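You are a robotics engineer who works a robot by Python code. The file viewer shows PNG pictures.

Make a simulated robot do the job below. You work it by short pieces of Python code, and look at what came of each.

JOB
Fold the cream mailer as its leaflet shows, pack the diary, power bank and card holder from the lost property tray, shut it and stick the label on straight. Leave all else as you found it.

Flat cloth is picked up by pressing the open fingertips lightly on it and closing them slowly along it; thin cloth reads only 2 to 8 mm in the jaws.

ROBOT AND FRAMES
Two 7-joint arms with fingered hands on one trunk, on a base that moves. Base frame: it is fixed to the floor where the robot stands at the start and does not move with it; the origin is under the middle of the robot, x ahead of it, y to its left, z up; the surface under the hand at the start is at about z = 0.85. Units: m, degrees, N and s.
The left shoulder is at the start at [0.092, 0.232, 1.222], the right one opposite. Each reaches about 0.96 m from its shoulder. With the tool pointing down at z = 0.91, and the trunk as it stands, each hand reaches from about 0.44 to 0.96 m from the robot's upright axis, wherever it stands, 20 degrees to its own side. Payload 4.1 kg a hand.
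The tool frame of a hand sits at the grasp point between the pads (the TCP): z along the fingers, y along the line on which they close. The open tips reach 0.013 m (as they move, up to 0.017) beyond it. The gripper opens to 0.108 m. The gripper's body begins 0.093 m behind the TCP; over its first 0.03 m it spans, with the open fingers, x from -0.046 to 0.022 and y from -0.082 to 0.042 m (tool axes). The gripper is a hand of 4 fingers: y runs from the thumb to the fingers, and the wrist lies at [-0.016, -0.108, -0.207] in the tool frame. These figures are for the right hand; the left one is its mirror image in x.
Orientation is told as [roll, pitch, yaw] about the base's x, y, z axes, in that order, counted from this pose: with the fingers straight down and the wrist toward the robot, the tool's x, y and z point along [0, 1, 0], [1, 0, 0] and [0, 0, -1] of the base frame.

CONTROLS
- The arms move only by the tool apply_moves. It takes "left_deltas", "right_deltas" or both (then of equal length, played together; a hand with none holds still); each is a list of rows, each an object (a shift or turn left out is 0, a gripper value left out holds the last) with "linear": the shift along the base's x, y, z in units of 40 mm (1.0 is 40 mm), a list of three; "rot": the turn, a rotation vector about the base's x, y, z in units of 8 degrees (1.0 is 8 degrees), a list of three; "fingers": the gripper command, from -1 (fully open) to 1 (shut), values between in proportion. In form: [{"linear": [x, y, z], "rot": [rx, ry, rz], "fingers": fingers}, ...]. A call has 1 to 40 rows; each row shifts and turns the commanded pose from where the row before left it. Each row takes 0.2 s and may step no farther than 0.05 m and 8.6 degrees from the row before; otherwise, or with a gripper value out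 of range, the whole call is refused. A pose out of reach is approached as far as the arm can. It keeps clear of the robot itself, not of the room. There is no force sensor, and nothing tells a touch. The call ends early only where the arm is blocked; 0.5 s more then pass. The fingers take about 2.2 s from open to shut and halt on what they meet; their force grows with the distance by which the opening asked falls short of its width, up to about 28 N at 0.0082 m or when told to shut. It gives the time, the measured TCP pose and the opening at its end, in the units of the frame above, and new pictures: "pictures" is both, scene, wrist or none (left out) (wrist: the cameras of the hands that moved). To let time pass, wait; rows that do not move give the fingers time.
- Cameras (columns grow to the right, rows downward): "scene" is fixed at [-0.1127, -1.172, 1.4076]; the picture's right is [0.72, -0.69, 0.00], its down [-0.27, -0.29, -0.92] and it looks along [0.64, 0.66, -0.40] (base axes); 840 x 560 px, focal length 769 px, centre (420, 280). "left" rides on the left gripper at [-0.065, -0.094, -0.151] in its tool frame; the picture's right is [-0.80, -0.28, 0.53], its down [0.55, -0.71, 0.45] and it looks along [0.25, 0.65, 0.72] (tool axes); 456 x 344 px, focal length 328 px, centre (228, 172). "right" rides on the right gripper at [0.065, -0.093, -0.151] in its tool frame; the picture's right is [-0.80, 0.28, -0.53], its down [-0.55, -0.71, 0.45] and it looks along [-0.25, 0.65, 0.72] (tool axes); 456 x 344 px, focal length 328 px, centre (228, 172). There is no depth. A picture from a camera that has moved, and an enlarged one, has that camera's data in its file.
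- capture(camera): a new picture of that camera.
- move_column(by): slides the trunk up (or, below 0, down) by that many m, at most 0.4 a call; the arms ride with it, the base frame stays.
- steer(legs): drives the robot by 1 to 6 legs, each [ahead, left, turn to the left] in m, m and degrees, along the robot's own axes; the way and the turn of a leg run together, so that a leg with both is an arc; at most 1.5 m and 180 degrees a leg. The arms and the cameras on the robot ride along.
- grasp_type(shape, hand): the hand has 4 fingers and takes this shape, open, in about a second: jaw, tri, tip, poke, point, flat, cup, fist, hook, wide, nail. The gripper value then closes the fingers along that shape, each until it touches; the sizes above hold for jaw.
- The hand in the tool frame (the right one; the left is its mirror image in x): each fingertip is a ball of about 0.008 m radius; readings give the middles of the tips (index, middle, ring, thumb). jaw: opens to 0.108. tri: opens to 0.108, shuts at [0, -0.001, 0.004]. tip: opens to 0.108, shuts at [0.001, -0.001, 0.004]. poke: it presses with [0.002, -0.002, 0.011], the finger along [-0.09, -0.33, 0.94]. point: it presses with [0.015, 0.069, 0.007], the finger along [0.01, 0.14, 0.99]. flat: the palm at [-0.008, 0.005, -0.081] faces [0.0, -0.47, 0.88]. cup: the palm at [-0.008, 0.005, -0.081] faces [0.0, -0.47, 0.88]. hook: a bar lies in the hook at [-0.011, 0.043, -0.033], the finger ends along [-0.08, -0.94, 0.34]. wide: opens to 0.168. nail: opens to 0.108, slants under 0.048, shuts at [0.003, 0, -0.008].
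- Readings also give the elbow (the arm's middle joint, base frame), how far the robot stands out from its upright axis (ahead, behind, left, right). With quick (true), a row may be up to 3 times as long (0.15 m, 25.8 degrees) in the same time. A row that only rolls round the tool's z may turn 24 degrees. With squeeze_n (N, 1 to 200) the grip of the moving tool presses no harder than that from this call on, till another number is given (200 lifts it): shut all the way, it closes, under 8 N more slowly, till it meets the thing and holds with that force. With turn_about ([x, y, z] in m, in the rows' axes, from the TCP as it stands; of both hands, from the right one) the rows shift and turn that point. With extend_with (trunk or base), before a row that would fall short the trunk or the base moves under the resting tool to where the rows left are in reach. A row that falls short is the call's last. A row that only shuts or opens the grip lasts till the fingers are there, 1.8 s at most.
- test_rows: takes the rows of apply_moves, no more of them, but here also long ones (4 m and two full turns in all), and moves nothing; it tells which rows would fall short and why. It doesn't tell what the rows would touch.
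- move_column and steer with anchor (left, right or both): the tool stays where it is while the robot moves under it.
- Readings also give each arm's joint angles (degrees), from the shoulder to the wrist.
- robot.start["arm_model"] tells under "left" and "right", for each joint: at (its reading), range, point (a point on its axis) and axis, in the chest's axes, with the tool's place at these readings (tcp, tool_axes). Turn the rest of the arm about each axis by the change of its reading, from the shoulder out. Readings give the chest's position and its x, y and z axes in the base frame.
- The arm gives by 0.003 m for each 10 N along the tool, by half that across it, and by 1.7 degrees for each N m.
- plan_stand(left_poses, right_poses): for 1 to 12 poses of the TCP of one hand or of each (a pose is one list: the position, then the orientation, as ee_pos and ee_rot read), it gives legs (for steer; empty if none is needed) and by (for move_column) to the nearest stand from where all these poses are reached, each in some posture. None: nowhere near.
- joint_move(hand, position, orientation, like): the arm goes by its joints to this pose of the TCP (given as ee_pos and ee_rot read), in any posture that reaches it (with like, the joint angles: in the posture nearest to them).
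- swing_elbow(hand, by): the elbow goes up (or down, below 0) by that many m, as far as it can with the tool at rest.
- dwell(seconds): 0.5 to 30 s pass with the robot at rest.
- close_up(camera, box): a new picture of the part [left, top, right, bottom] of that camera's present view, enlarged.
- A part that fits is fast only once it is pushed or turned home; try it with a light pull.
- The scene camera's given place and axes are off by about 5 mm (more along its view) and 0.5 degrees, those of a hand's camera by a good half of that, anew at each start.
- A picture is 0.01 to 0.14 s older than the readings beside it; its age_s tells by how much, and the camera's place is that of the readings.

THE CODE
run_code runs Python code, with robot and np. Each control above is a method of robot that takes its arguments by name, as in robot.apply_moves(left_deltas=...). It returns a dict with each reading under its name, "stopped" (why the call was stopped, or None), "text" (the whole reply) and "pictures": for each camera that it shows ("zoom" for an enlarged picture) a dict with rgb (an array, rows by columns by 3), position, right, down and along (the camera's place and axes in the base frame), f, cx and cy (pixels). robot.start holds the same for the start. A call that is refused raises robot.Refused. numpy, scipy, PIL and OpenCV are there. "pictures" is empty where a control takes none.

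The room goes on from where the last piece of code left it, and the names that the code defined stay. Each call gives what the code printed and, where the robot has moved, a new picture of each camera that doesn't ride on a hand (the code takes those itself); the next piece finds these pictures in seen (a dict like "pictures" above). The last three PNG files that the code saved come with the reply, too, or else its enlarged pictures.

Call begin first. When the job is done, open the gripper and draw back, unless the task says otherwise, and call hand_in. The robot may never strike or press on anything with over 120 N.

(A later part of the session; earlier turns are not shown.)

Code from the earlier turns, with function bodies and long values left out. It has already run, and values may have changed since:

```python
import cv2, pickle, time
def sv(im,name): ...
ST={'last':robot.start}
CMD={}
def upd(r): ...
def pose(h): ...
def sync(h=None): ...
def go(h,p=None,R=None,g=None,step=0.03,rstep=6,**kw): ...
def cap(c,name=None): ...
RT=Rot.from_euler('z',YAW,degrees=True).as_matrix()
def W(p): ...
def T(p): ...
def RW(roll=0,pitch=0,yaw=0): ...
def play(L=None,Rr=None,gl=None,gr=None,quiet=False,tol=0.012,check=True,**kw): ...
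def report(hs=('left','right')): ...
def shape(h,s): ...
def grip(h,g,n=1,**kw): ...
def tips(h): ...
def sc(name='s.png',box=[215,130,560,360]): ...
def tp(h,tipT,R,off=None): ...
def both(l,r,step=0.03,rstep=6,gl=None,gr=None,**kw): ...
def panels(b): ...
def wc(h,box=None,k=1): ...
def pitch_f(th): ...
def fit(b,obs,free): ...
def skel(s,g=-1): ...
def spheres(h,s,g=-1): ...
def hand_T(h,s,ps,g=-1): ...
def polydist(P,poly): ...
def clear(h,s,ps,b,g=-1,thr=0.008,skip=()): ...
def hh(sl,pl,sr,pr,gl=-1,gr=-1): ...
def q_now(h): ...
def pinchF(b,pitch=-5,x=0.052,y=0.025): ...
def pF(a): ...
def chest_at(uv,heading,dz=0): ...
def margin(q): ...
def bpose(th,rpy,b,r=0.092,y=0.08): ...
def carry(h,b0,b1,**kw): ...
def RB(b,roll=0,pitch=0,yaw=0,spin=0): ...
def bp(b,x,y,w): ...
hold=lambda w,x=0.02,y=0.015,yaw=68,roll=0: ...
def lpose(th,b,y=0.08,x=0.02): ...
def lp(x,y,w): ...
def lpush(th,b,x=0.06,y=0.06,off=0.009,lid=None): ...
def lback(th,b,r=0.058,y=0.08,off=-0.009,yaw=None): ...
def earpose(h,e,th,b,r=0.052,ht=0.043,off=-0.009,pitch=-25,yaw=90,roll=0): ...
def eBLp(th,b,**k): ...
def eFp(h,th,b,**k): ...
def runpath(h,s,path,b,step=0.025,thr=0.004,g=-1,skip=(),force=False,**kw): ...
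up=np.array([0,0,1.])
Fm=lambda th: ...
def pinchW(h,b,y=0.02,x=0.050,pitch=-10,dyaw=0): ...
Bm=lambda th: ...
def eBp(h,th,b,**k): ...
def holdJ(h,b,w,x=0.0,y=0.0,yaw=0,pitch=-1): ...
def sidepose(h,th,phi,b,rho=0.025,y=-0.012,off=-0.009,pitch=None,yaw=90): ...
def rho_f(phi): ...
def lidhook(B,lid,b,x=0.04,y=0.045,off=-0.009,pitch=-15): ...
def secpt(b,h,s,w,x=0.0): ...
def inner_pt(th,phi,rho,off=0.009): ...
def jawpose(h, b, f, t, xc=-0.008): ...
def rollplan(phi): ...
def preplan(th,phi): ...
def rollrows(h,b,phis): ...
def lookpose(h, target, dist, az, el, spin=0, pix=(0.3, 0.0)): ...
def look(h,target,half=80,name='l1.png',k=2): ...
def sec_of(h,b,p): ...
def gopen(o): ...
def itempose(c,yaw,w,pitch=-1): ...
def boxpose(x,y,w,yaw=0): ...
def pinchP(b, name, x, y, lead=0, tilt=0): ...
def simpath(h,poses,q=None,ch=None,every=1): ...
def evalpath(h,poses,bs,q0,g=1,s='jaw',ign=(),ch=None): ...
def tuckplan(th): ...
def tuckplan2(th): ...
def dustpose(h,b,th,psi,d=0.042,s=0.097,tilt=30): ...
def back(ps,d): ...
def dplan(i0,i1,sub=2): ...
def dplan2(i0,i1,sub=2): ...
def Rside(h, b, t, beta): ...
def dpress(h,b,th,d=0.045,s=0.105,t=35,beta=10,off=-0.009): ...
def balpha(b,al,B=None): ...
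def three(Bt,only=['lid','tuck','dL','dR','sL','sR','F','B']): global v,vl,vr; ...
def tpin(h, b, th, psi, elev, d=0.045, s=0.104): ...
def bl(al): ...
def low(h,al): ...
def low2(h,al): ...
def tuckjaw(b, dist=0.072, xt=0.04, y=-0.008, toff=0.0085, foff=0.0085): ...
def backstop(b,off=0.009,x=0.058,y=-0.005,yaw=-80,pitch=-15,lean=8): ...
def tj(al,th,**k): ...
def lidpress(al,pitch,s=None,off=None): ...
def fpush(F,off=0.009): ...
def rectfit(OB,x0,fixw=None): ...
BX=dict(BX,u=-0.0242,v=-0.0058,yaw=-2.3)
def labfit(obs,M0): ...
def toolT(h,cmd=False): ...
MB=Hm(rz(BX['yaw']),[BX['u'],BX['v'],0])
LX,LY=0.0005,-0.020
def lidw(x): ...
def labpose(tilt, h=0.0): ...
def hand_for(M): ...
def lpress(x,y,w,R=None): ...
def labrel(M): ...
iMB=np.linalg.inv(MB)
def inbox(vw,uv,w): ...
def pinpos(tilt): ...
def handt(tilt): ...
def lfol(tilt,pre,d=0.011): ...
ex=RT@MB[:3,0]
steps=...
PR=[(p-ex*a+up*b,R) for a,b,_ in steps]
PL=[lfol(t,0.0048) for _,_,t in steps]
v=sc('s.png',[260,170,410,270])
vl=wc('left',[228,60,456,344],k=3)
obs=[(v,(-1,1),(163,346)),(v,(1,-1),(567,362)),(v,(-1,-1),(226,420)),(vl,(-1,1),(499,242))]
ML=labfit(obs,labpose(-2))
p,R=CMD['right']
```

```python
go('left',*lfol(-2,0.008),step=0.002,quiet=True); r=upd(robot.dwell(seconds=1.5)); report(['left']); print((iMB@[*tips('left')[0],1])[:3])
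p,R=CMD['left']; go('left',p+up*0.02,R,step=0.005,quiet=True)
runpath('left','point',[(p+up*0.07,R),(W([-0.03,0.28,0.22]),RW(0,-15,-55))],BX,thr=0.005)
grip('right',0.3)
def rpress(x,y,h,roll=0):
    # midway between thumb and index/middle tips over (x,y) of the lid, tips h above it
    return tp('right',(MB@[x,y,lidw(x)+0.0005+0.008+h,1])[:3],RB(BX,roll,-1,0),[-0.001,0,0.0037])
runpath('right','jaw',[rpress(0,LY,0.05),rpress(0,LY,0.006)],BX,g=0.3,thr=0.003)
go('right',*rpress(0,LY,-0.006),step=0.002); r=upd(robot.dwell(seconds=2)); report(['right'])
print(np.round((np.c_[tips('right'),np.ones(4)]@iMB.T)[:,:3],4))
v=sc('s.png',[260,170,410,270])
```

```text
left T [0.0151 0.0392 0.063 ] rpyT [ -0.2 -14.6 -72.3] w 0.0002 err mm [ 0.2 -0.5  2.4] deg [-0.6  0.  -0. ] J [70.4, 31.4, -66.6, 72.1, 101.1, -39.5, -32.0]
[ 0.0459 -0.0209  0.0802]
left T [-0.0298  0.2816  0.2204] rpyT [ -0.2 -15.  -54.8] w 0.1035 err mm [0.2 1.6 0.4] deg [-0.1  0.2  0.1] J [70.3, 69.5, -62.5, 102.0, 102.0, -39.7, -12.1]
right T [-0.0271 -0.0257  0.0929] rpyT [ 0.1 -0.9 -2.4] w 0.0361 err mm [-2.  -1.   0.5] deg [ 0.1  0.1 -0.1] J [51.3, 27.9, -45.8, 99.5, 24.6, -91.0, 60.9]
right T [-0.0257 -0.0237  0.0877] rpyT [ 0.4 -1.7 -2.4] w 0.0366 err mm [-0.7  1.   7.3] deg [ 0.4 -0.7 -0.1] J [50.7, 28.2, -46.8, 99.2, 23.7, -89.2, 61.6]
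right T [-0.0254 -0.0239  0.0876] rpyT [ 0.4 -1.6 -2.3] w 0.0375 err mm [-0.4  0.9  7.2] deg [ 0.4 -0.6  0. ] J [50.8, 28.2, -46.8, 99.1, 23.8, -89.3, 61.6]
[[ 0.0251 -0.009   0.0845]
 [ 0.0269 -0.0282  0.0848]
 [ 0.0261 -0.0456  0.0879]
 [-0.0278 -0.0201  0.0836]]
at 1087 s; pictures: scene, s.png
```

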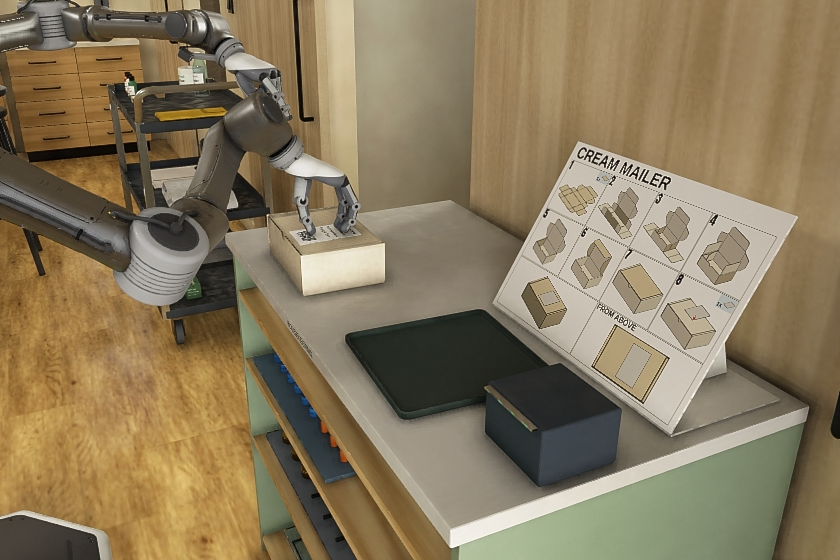

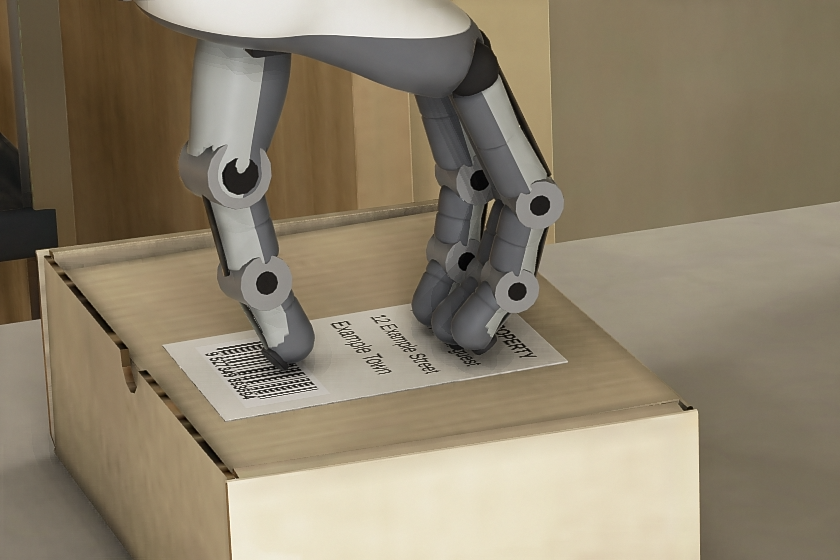

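```python
go('right',*rpress(0,LY,0.012),step=0.005,quiet=True)
for x,y in ((-0.022,0.026),(-0.022,0.0),(-0.022,-0.024),(0.021,-0.024),(0.021,0.0),(0.021,0.024)):
    go('right',*rpress(x,LY+y,0.012),step=0.015,quiet=True)
    go('right',*rpress(x,LY+y,0.003),step=0.005,quiet=True)
    go('right',*rpress(x,LY+y,-0.0035),step=0.002,quiet=True); r=upd(robot.dwell(seconds=1.2))
    print(x,y,np.round((pose('right')[0]-CMD['right'][0])*1000,1))
    go('right',*rpress(x,LY+y,0.012),step=0.004,quiet=True)
go('right',*rpress(0,LY,0.05),quiet=True)
lp_=lookpose('right',bp(BX,0,-0.01,0.075),0.33,10,62,pix=(0.28,0.0))
runpath('right','jaw',[lp_],BX,g=0.3,thr=0.01)
v=sc('s.png',[260,170,410,300]); vr=wc('right',k=2); sv(vr['rgb'],'r.png'); vl=wc('left',k=2); sv(vl['rgb'],'l.png')
```

```text
-0.022 0.026 [-0.7 -0.2  4. ]
-0.022 0.0 [-2.  -0.5  3.7]
-0.022 -0.024 [-0.5  0.8  3.3]
0.021 -0.024 [-0.9  0.6  4.5]
0.021 0.0 [-0.9 -1.4  4. ]
0.021 0.024 [-0.9  0.6  3.8]
right T [-0.0898 -0.0891  0.2054] rpyT [ 1.4  5.5 10.9] w 0.0381 err mm [-1.1 -0.6 -0.5] deg [0.1 0.2 0.2] J [53.2, 39.1, -31.2, 115.2, 48.7, -102.6, 48.9]
at 1123 s; pictures: scene, s.png, r.png, l.png
```

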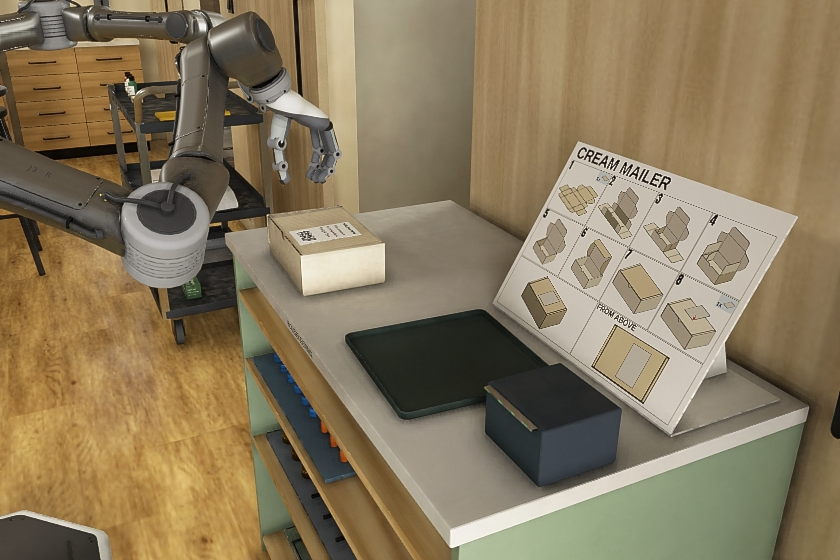

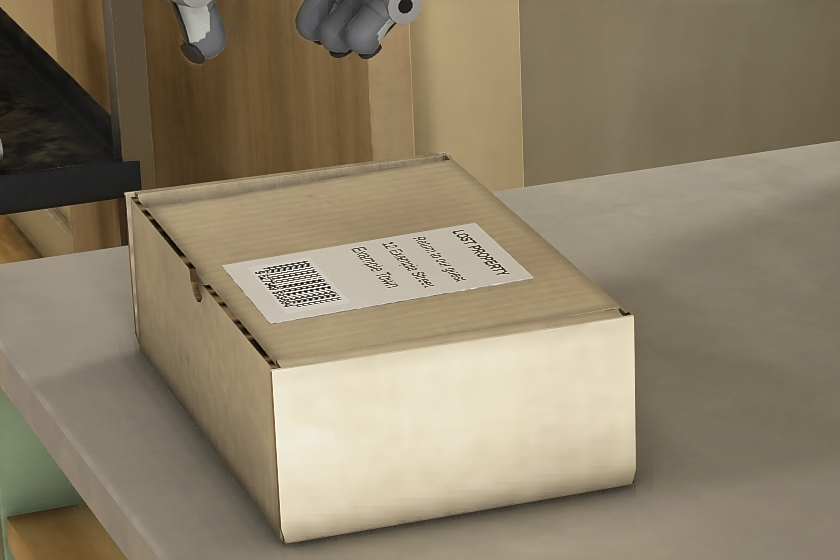

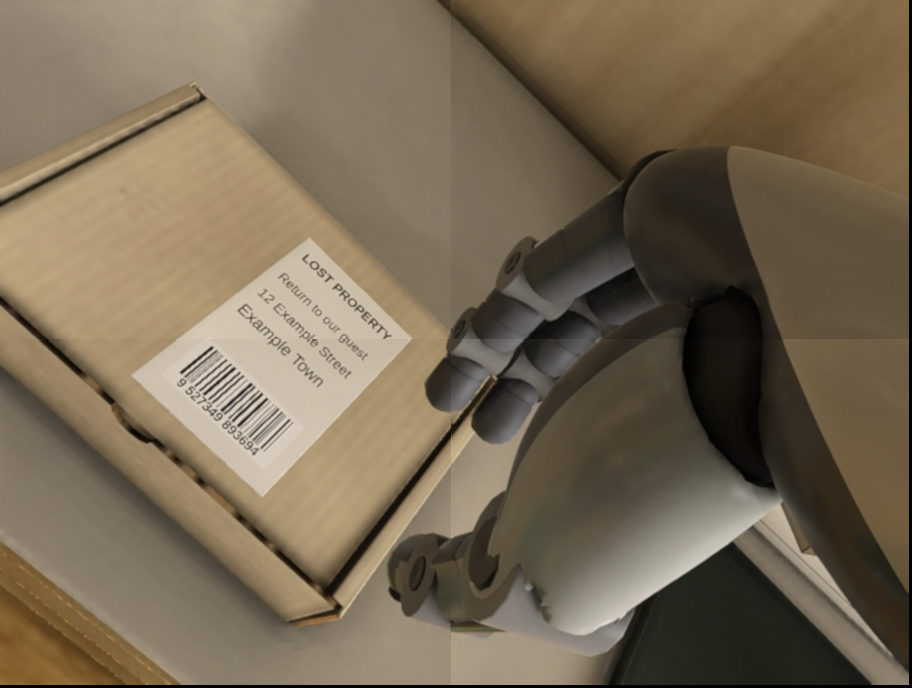

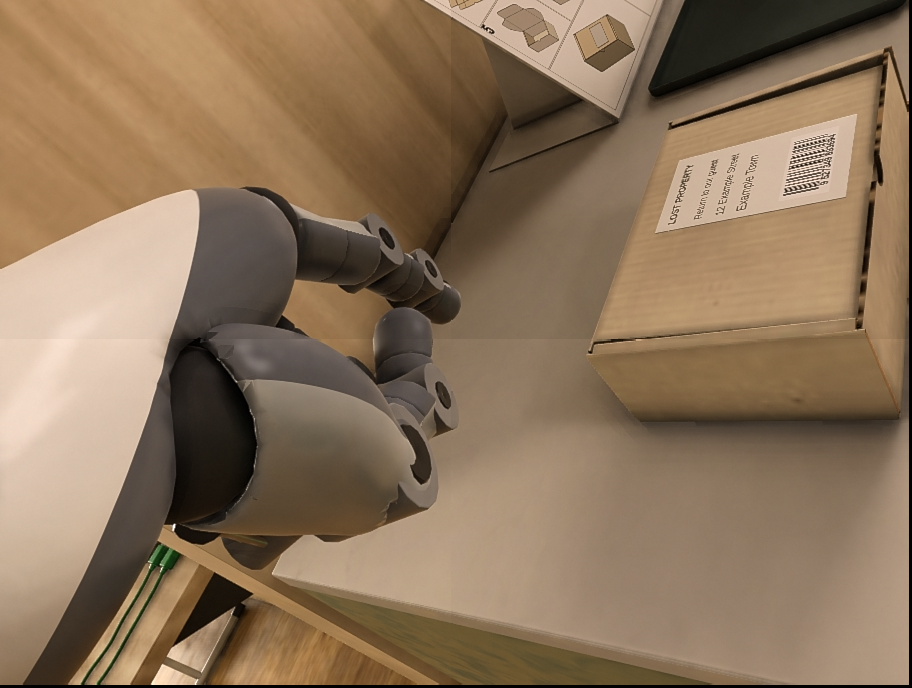

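```python
va=sc(None,[260,170,410,300])
RL=RB(BX,0,-18,-70)
def lat(x,y,h): return lpress(x,y,lidw(x)+0.0085+h,RL)
print(hh('point',lat(0.0,-0.03,0),'jaw',CMD['right'],-1,0.3))
runpath('right','jaw',[(W([-0.10,-0.22,0.25]),RW(0,-15,5))],BX,g=0.3,thr=0.01,quiet=True)
runpath('left','point',[lat(0.03,-0.03,0.06),lat(0.03,-0.03,0.005)],BX,thr=0.003,quiet=True)
go('left',*lat(0.03,-0.03,-0.005),step=0.002); print((iMB@[*tips('left')[0],1])[:3])
go('left',*lat(0.03,-0.018,-0.005),step=0.002); print((iMB@[*tips('left')[0],1])[:3])
go('left',*lat(0.03,-0.018,0.02),step=0.004,quiet=True)
runpath('left','point',[lat(0.03,0.0,0.08),(W([-0.03,0.28,0.22]),RW(0,-15,-55))],BX,thr=0.005,quiet=True)
vb=sc('s.png',[260,170,410,300])
d=np.abs(va['rgb'].astype(int)-vb['rgb'].astype(int)).sum(-1); sv(np.clip(d*2,0,255).astype(np.uint8),'d.png')
def shift(a,b,box):
    x0,y0,x1,y1=box; A=cv2.cvtColor(a['rgb'].astype(np.uint8),cv2.COLOR_RGB2GRAY).astype(np.float32)[y0:y1,x0:x1]; B_=cv2.cvtColor(b['rgb'].astype(np.uint8),cv2.COLOR_RGB2GRAY).astype(np.float32)[y0:y1,x0:x1]
    return np.round(cv2.phaseCorrelate(A,B_,cv2.createHanningWindow(A.shape[::-1],cv2.CV_32F))[0],2)
print('label far',shift(va,vb,(400,215,540,300)),'label near',shift(va,vb,(225,250,350,325)),'box rear corner',shift(va,vb,(590,280,670,350)),'box front corner',shift(va,vb,(240,335,310,400)))
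```

```text
('idx0', 'idxT', 88)
left T [-0.0023  0.0298  0.0588] rpyT [  0.  -18.  -72.3] w 0.0002 err mm [-0.5  0.6  0.2] deg [-0. -0. -0.] J [68.5, 33.2, -67.5, 77.7, 99.3, -34.4, -29.5]
[ 0.0277 -0.0293  0.0805]
left T [-0.0015  0.0422  0.0612] rpyT [ -0.1 -18.1 -72.3] w 0.1038 err mm [-0.1  1.   2.6] deg [-0.1  0.1 -0. ] J [67.8, 34.3, -66.4, 78.1, 100.4, -35.3, -31.0]
[ 0.028  -0.0169  0.0831]
label far [0.02 0.01] label near [0.49 0.5 ] box rear corner [-0.01  0.02] box front corner [-0.    0.07]
at 1137 s; pictures: scene, s.png, d.png
```

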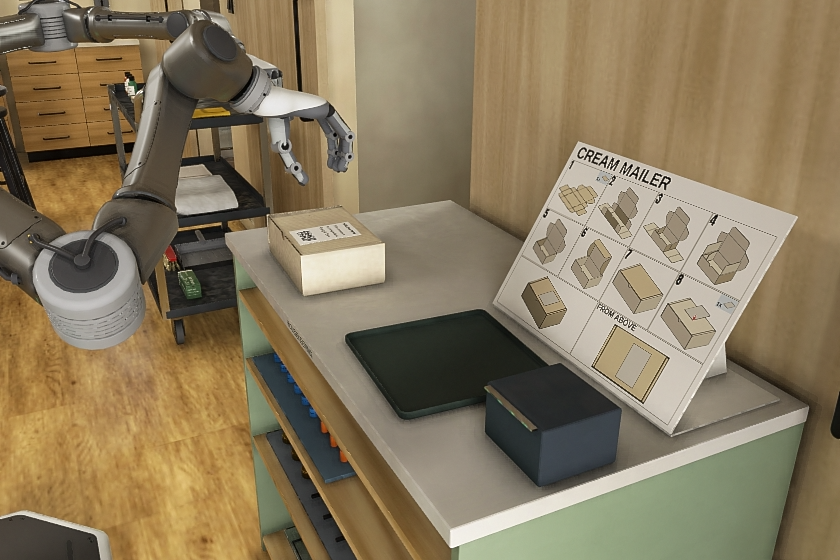

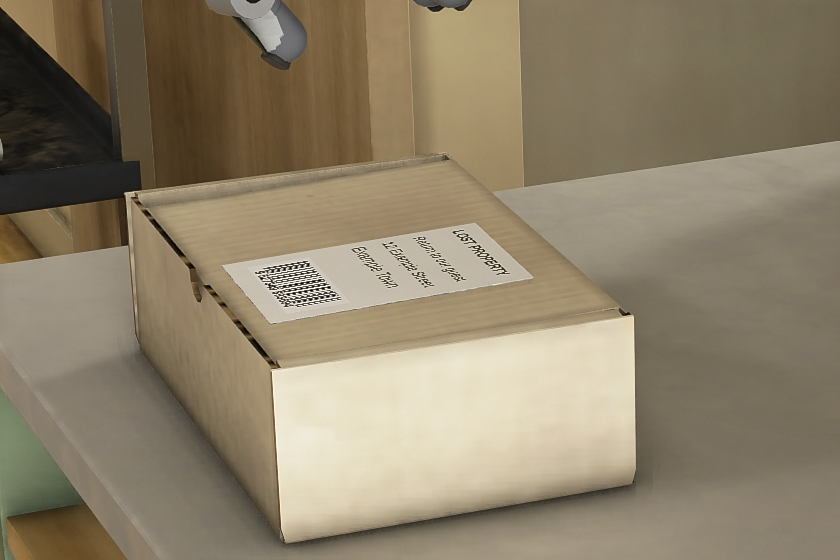

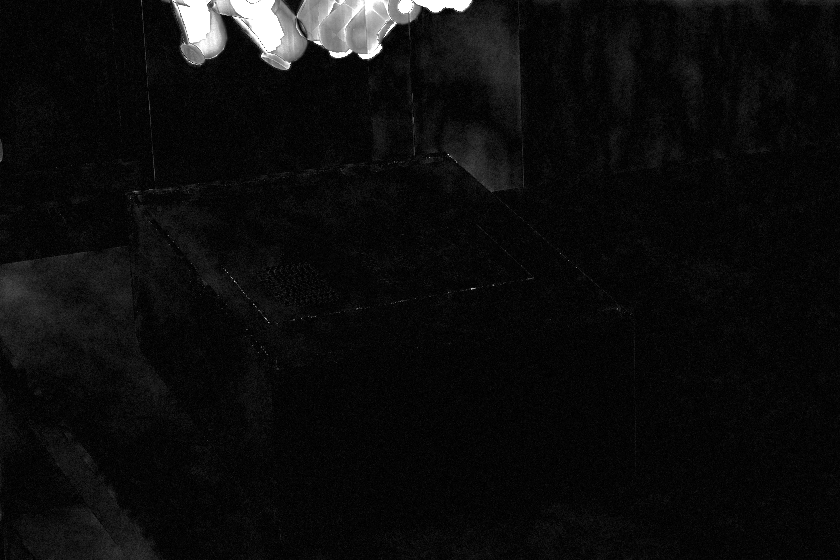

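```python
shape('left','jaw'); grip('right',-1,1); grip('left',-1,1)
both((W([-0.13,0.33,0.26]),RW(0,-15,-35)),(W([-0.13,-0.25,0.26]),RW(0,-15,10)))
r=upd(robot.move_column(by=0.10)); sync('left'); sync('right')
r=upd(robot.steer(legs=[[0,-0.14,0]])); sync('left'); sync('right'); print(r['stopped'],T([*r['robot x, y, heading'][:2],0.85]))
r=upd(robot.dwell(seconds=20)); report()
vb2=sc('s.png',[260,170,410,300])
print('label far',shift(va,vb2,(400,215,540,301)),'lid front-left',shift(va,vb2,(110,180,190,240)),'box front corner',shift(va,vb2,(240,336,312,400)))
now=cap('scene'); first=robot.start['pictures']['scene']
sv(np.vstack([np.asarray(first['rgb']).astype(np.uint8),np.asarray(now['rgb']).astype(np.uint8)]),'cmp.png')
for n,bx in (('dispenser',(540,400,640,490)),('tray',(344,330,424,420)),('leaflet',(600,150,800,330)),('cart',(140,230,220,340))): print(n,shift(first,now,bx))
```

```text
left T [-0.1315  0.3295  0.2614] rpyT [ -0.1 -15.2 -34.9] w 0.1031 err mm [-1.5 -0.5  1.4] deg [-0.2 -0.1  0.1] J [67.1, 89.7, -64.3, 129.6, 68.6, -36.0, 36.6]
right T [-0.1323 -0.2506  0.26  ] rpyT [  0.1 -15.1   9.9] w 0.1048 err mm [-2.3 -0.6  0. ] deg [ 0.1 -0.1 -0.1] J [31.7, 58.8, -9.4, 132.0, 48.0, -85.5, 40.5]
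None [-0.7448 -0.0718  0.    ]
left T [-0.1316  0.1922  0.3611] rpyT [ -0.1 -15.2 -34.8] w 0.1031 err mm [1.2 2.  0.3] deg [-0.1 -0.   0.1] J [67.5, 89.8, -65.6, 129.7, 67.7, -35.3, 37.1]
right T [-0.1334 -0.3898  0.3615] rpyT [  0.1 -15.1  10. ] w 0.1048 err mm [-2.   1.9  0.9] deg [-0.1 -0.   0.1] J [31.3, 58.8, -9.6, 132.1, 47.6, -85.1, 40.5]
label far [0.02 0.01] lid front-left [0.06 0.05] box front corner [-0.01  0.07]
dispenser [-0.07  0.02]
tray [0.16 0.17]
leaflet [-0.    0.01]
cart [-0.09  0.01]
at 1166 s; pictures: scene, s.png, cmp.png
```

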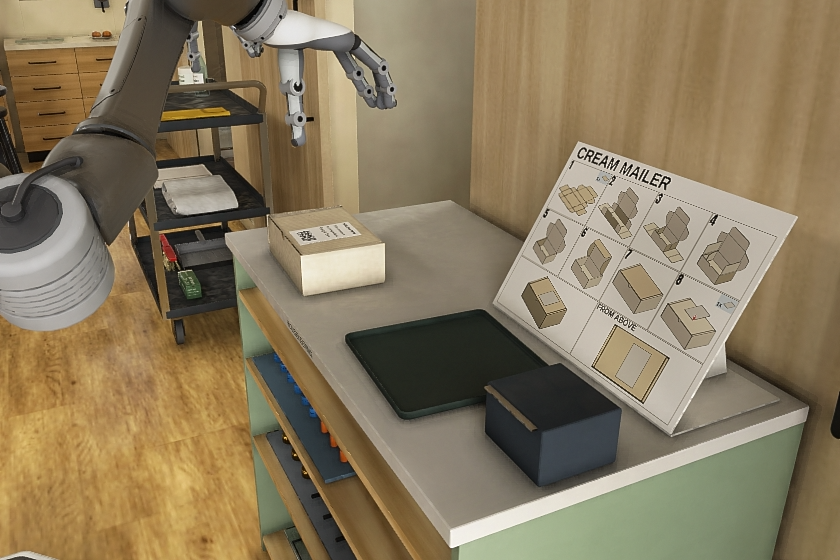

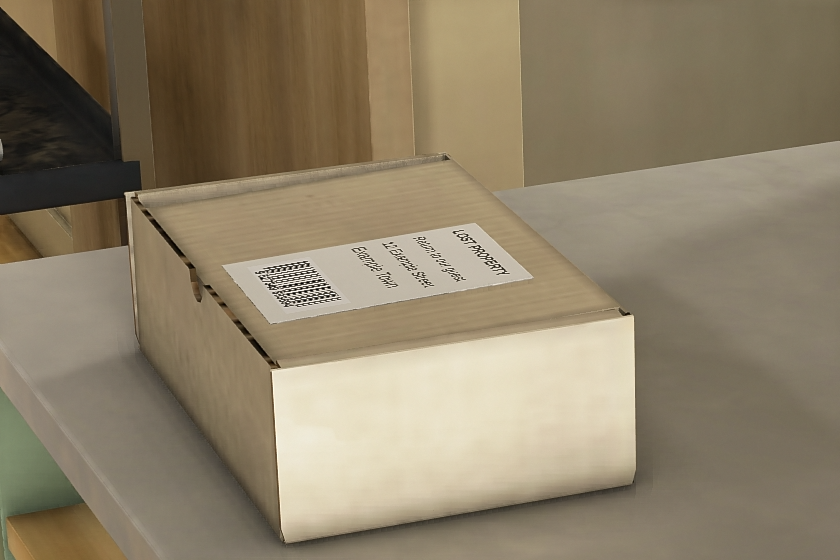

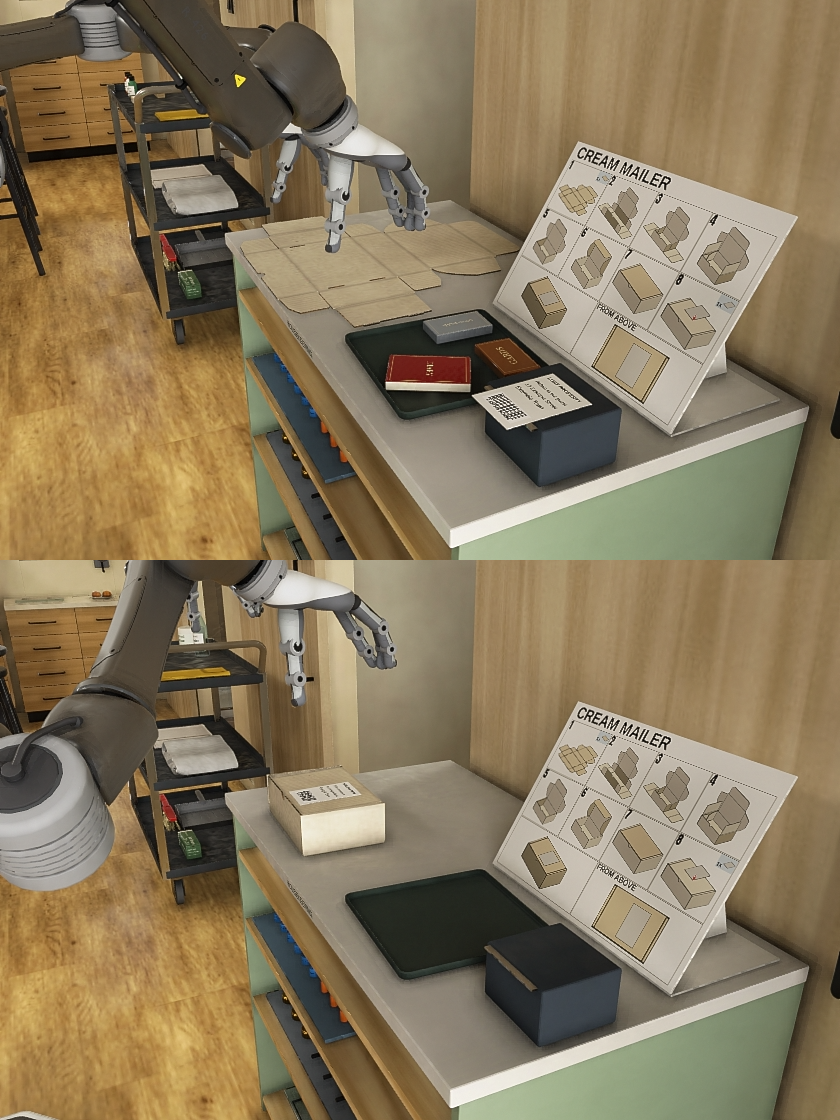

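Request:
hand_in()

```text
Handed in.
```

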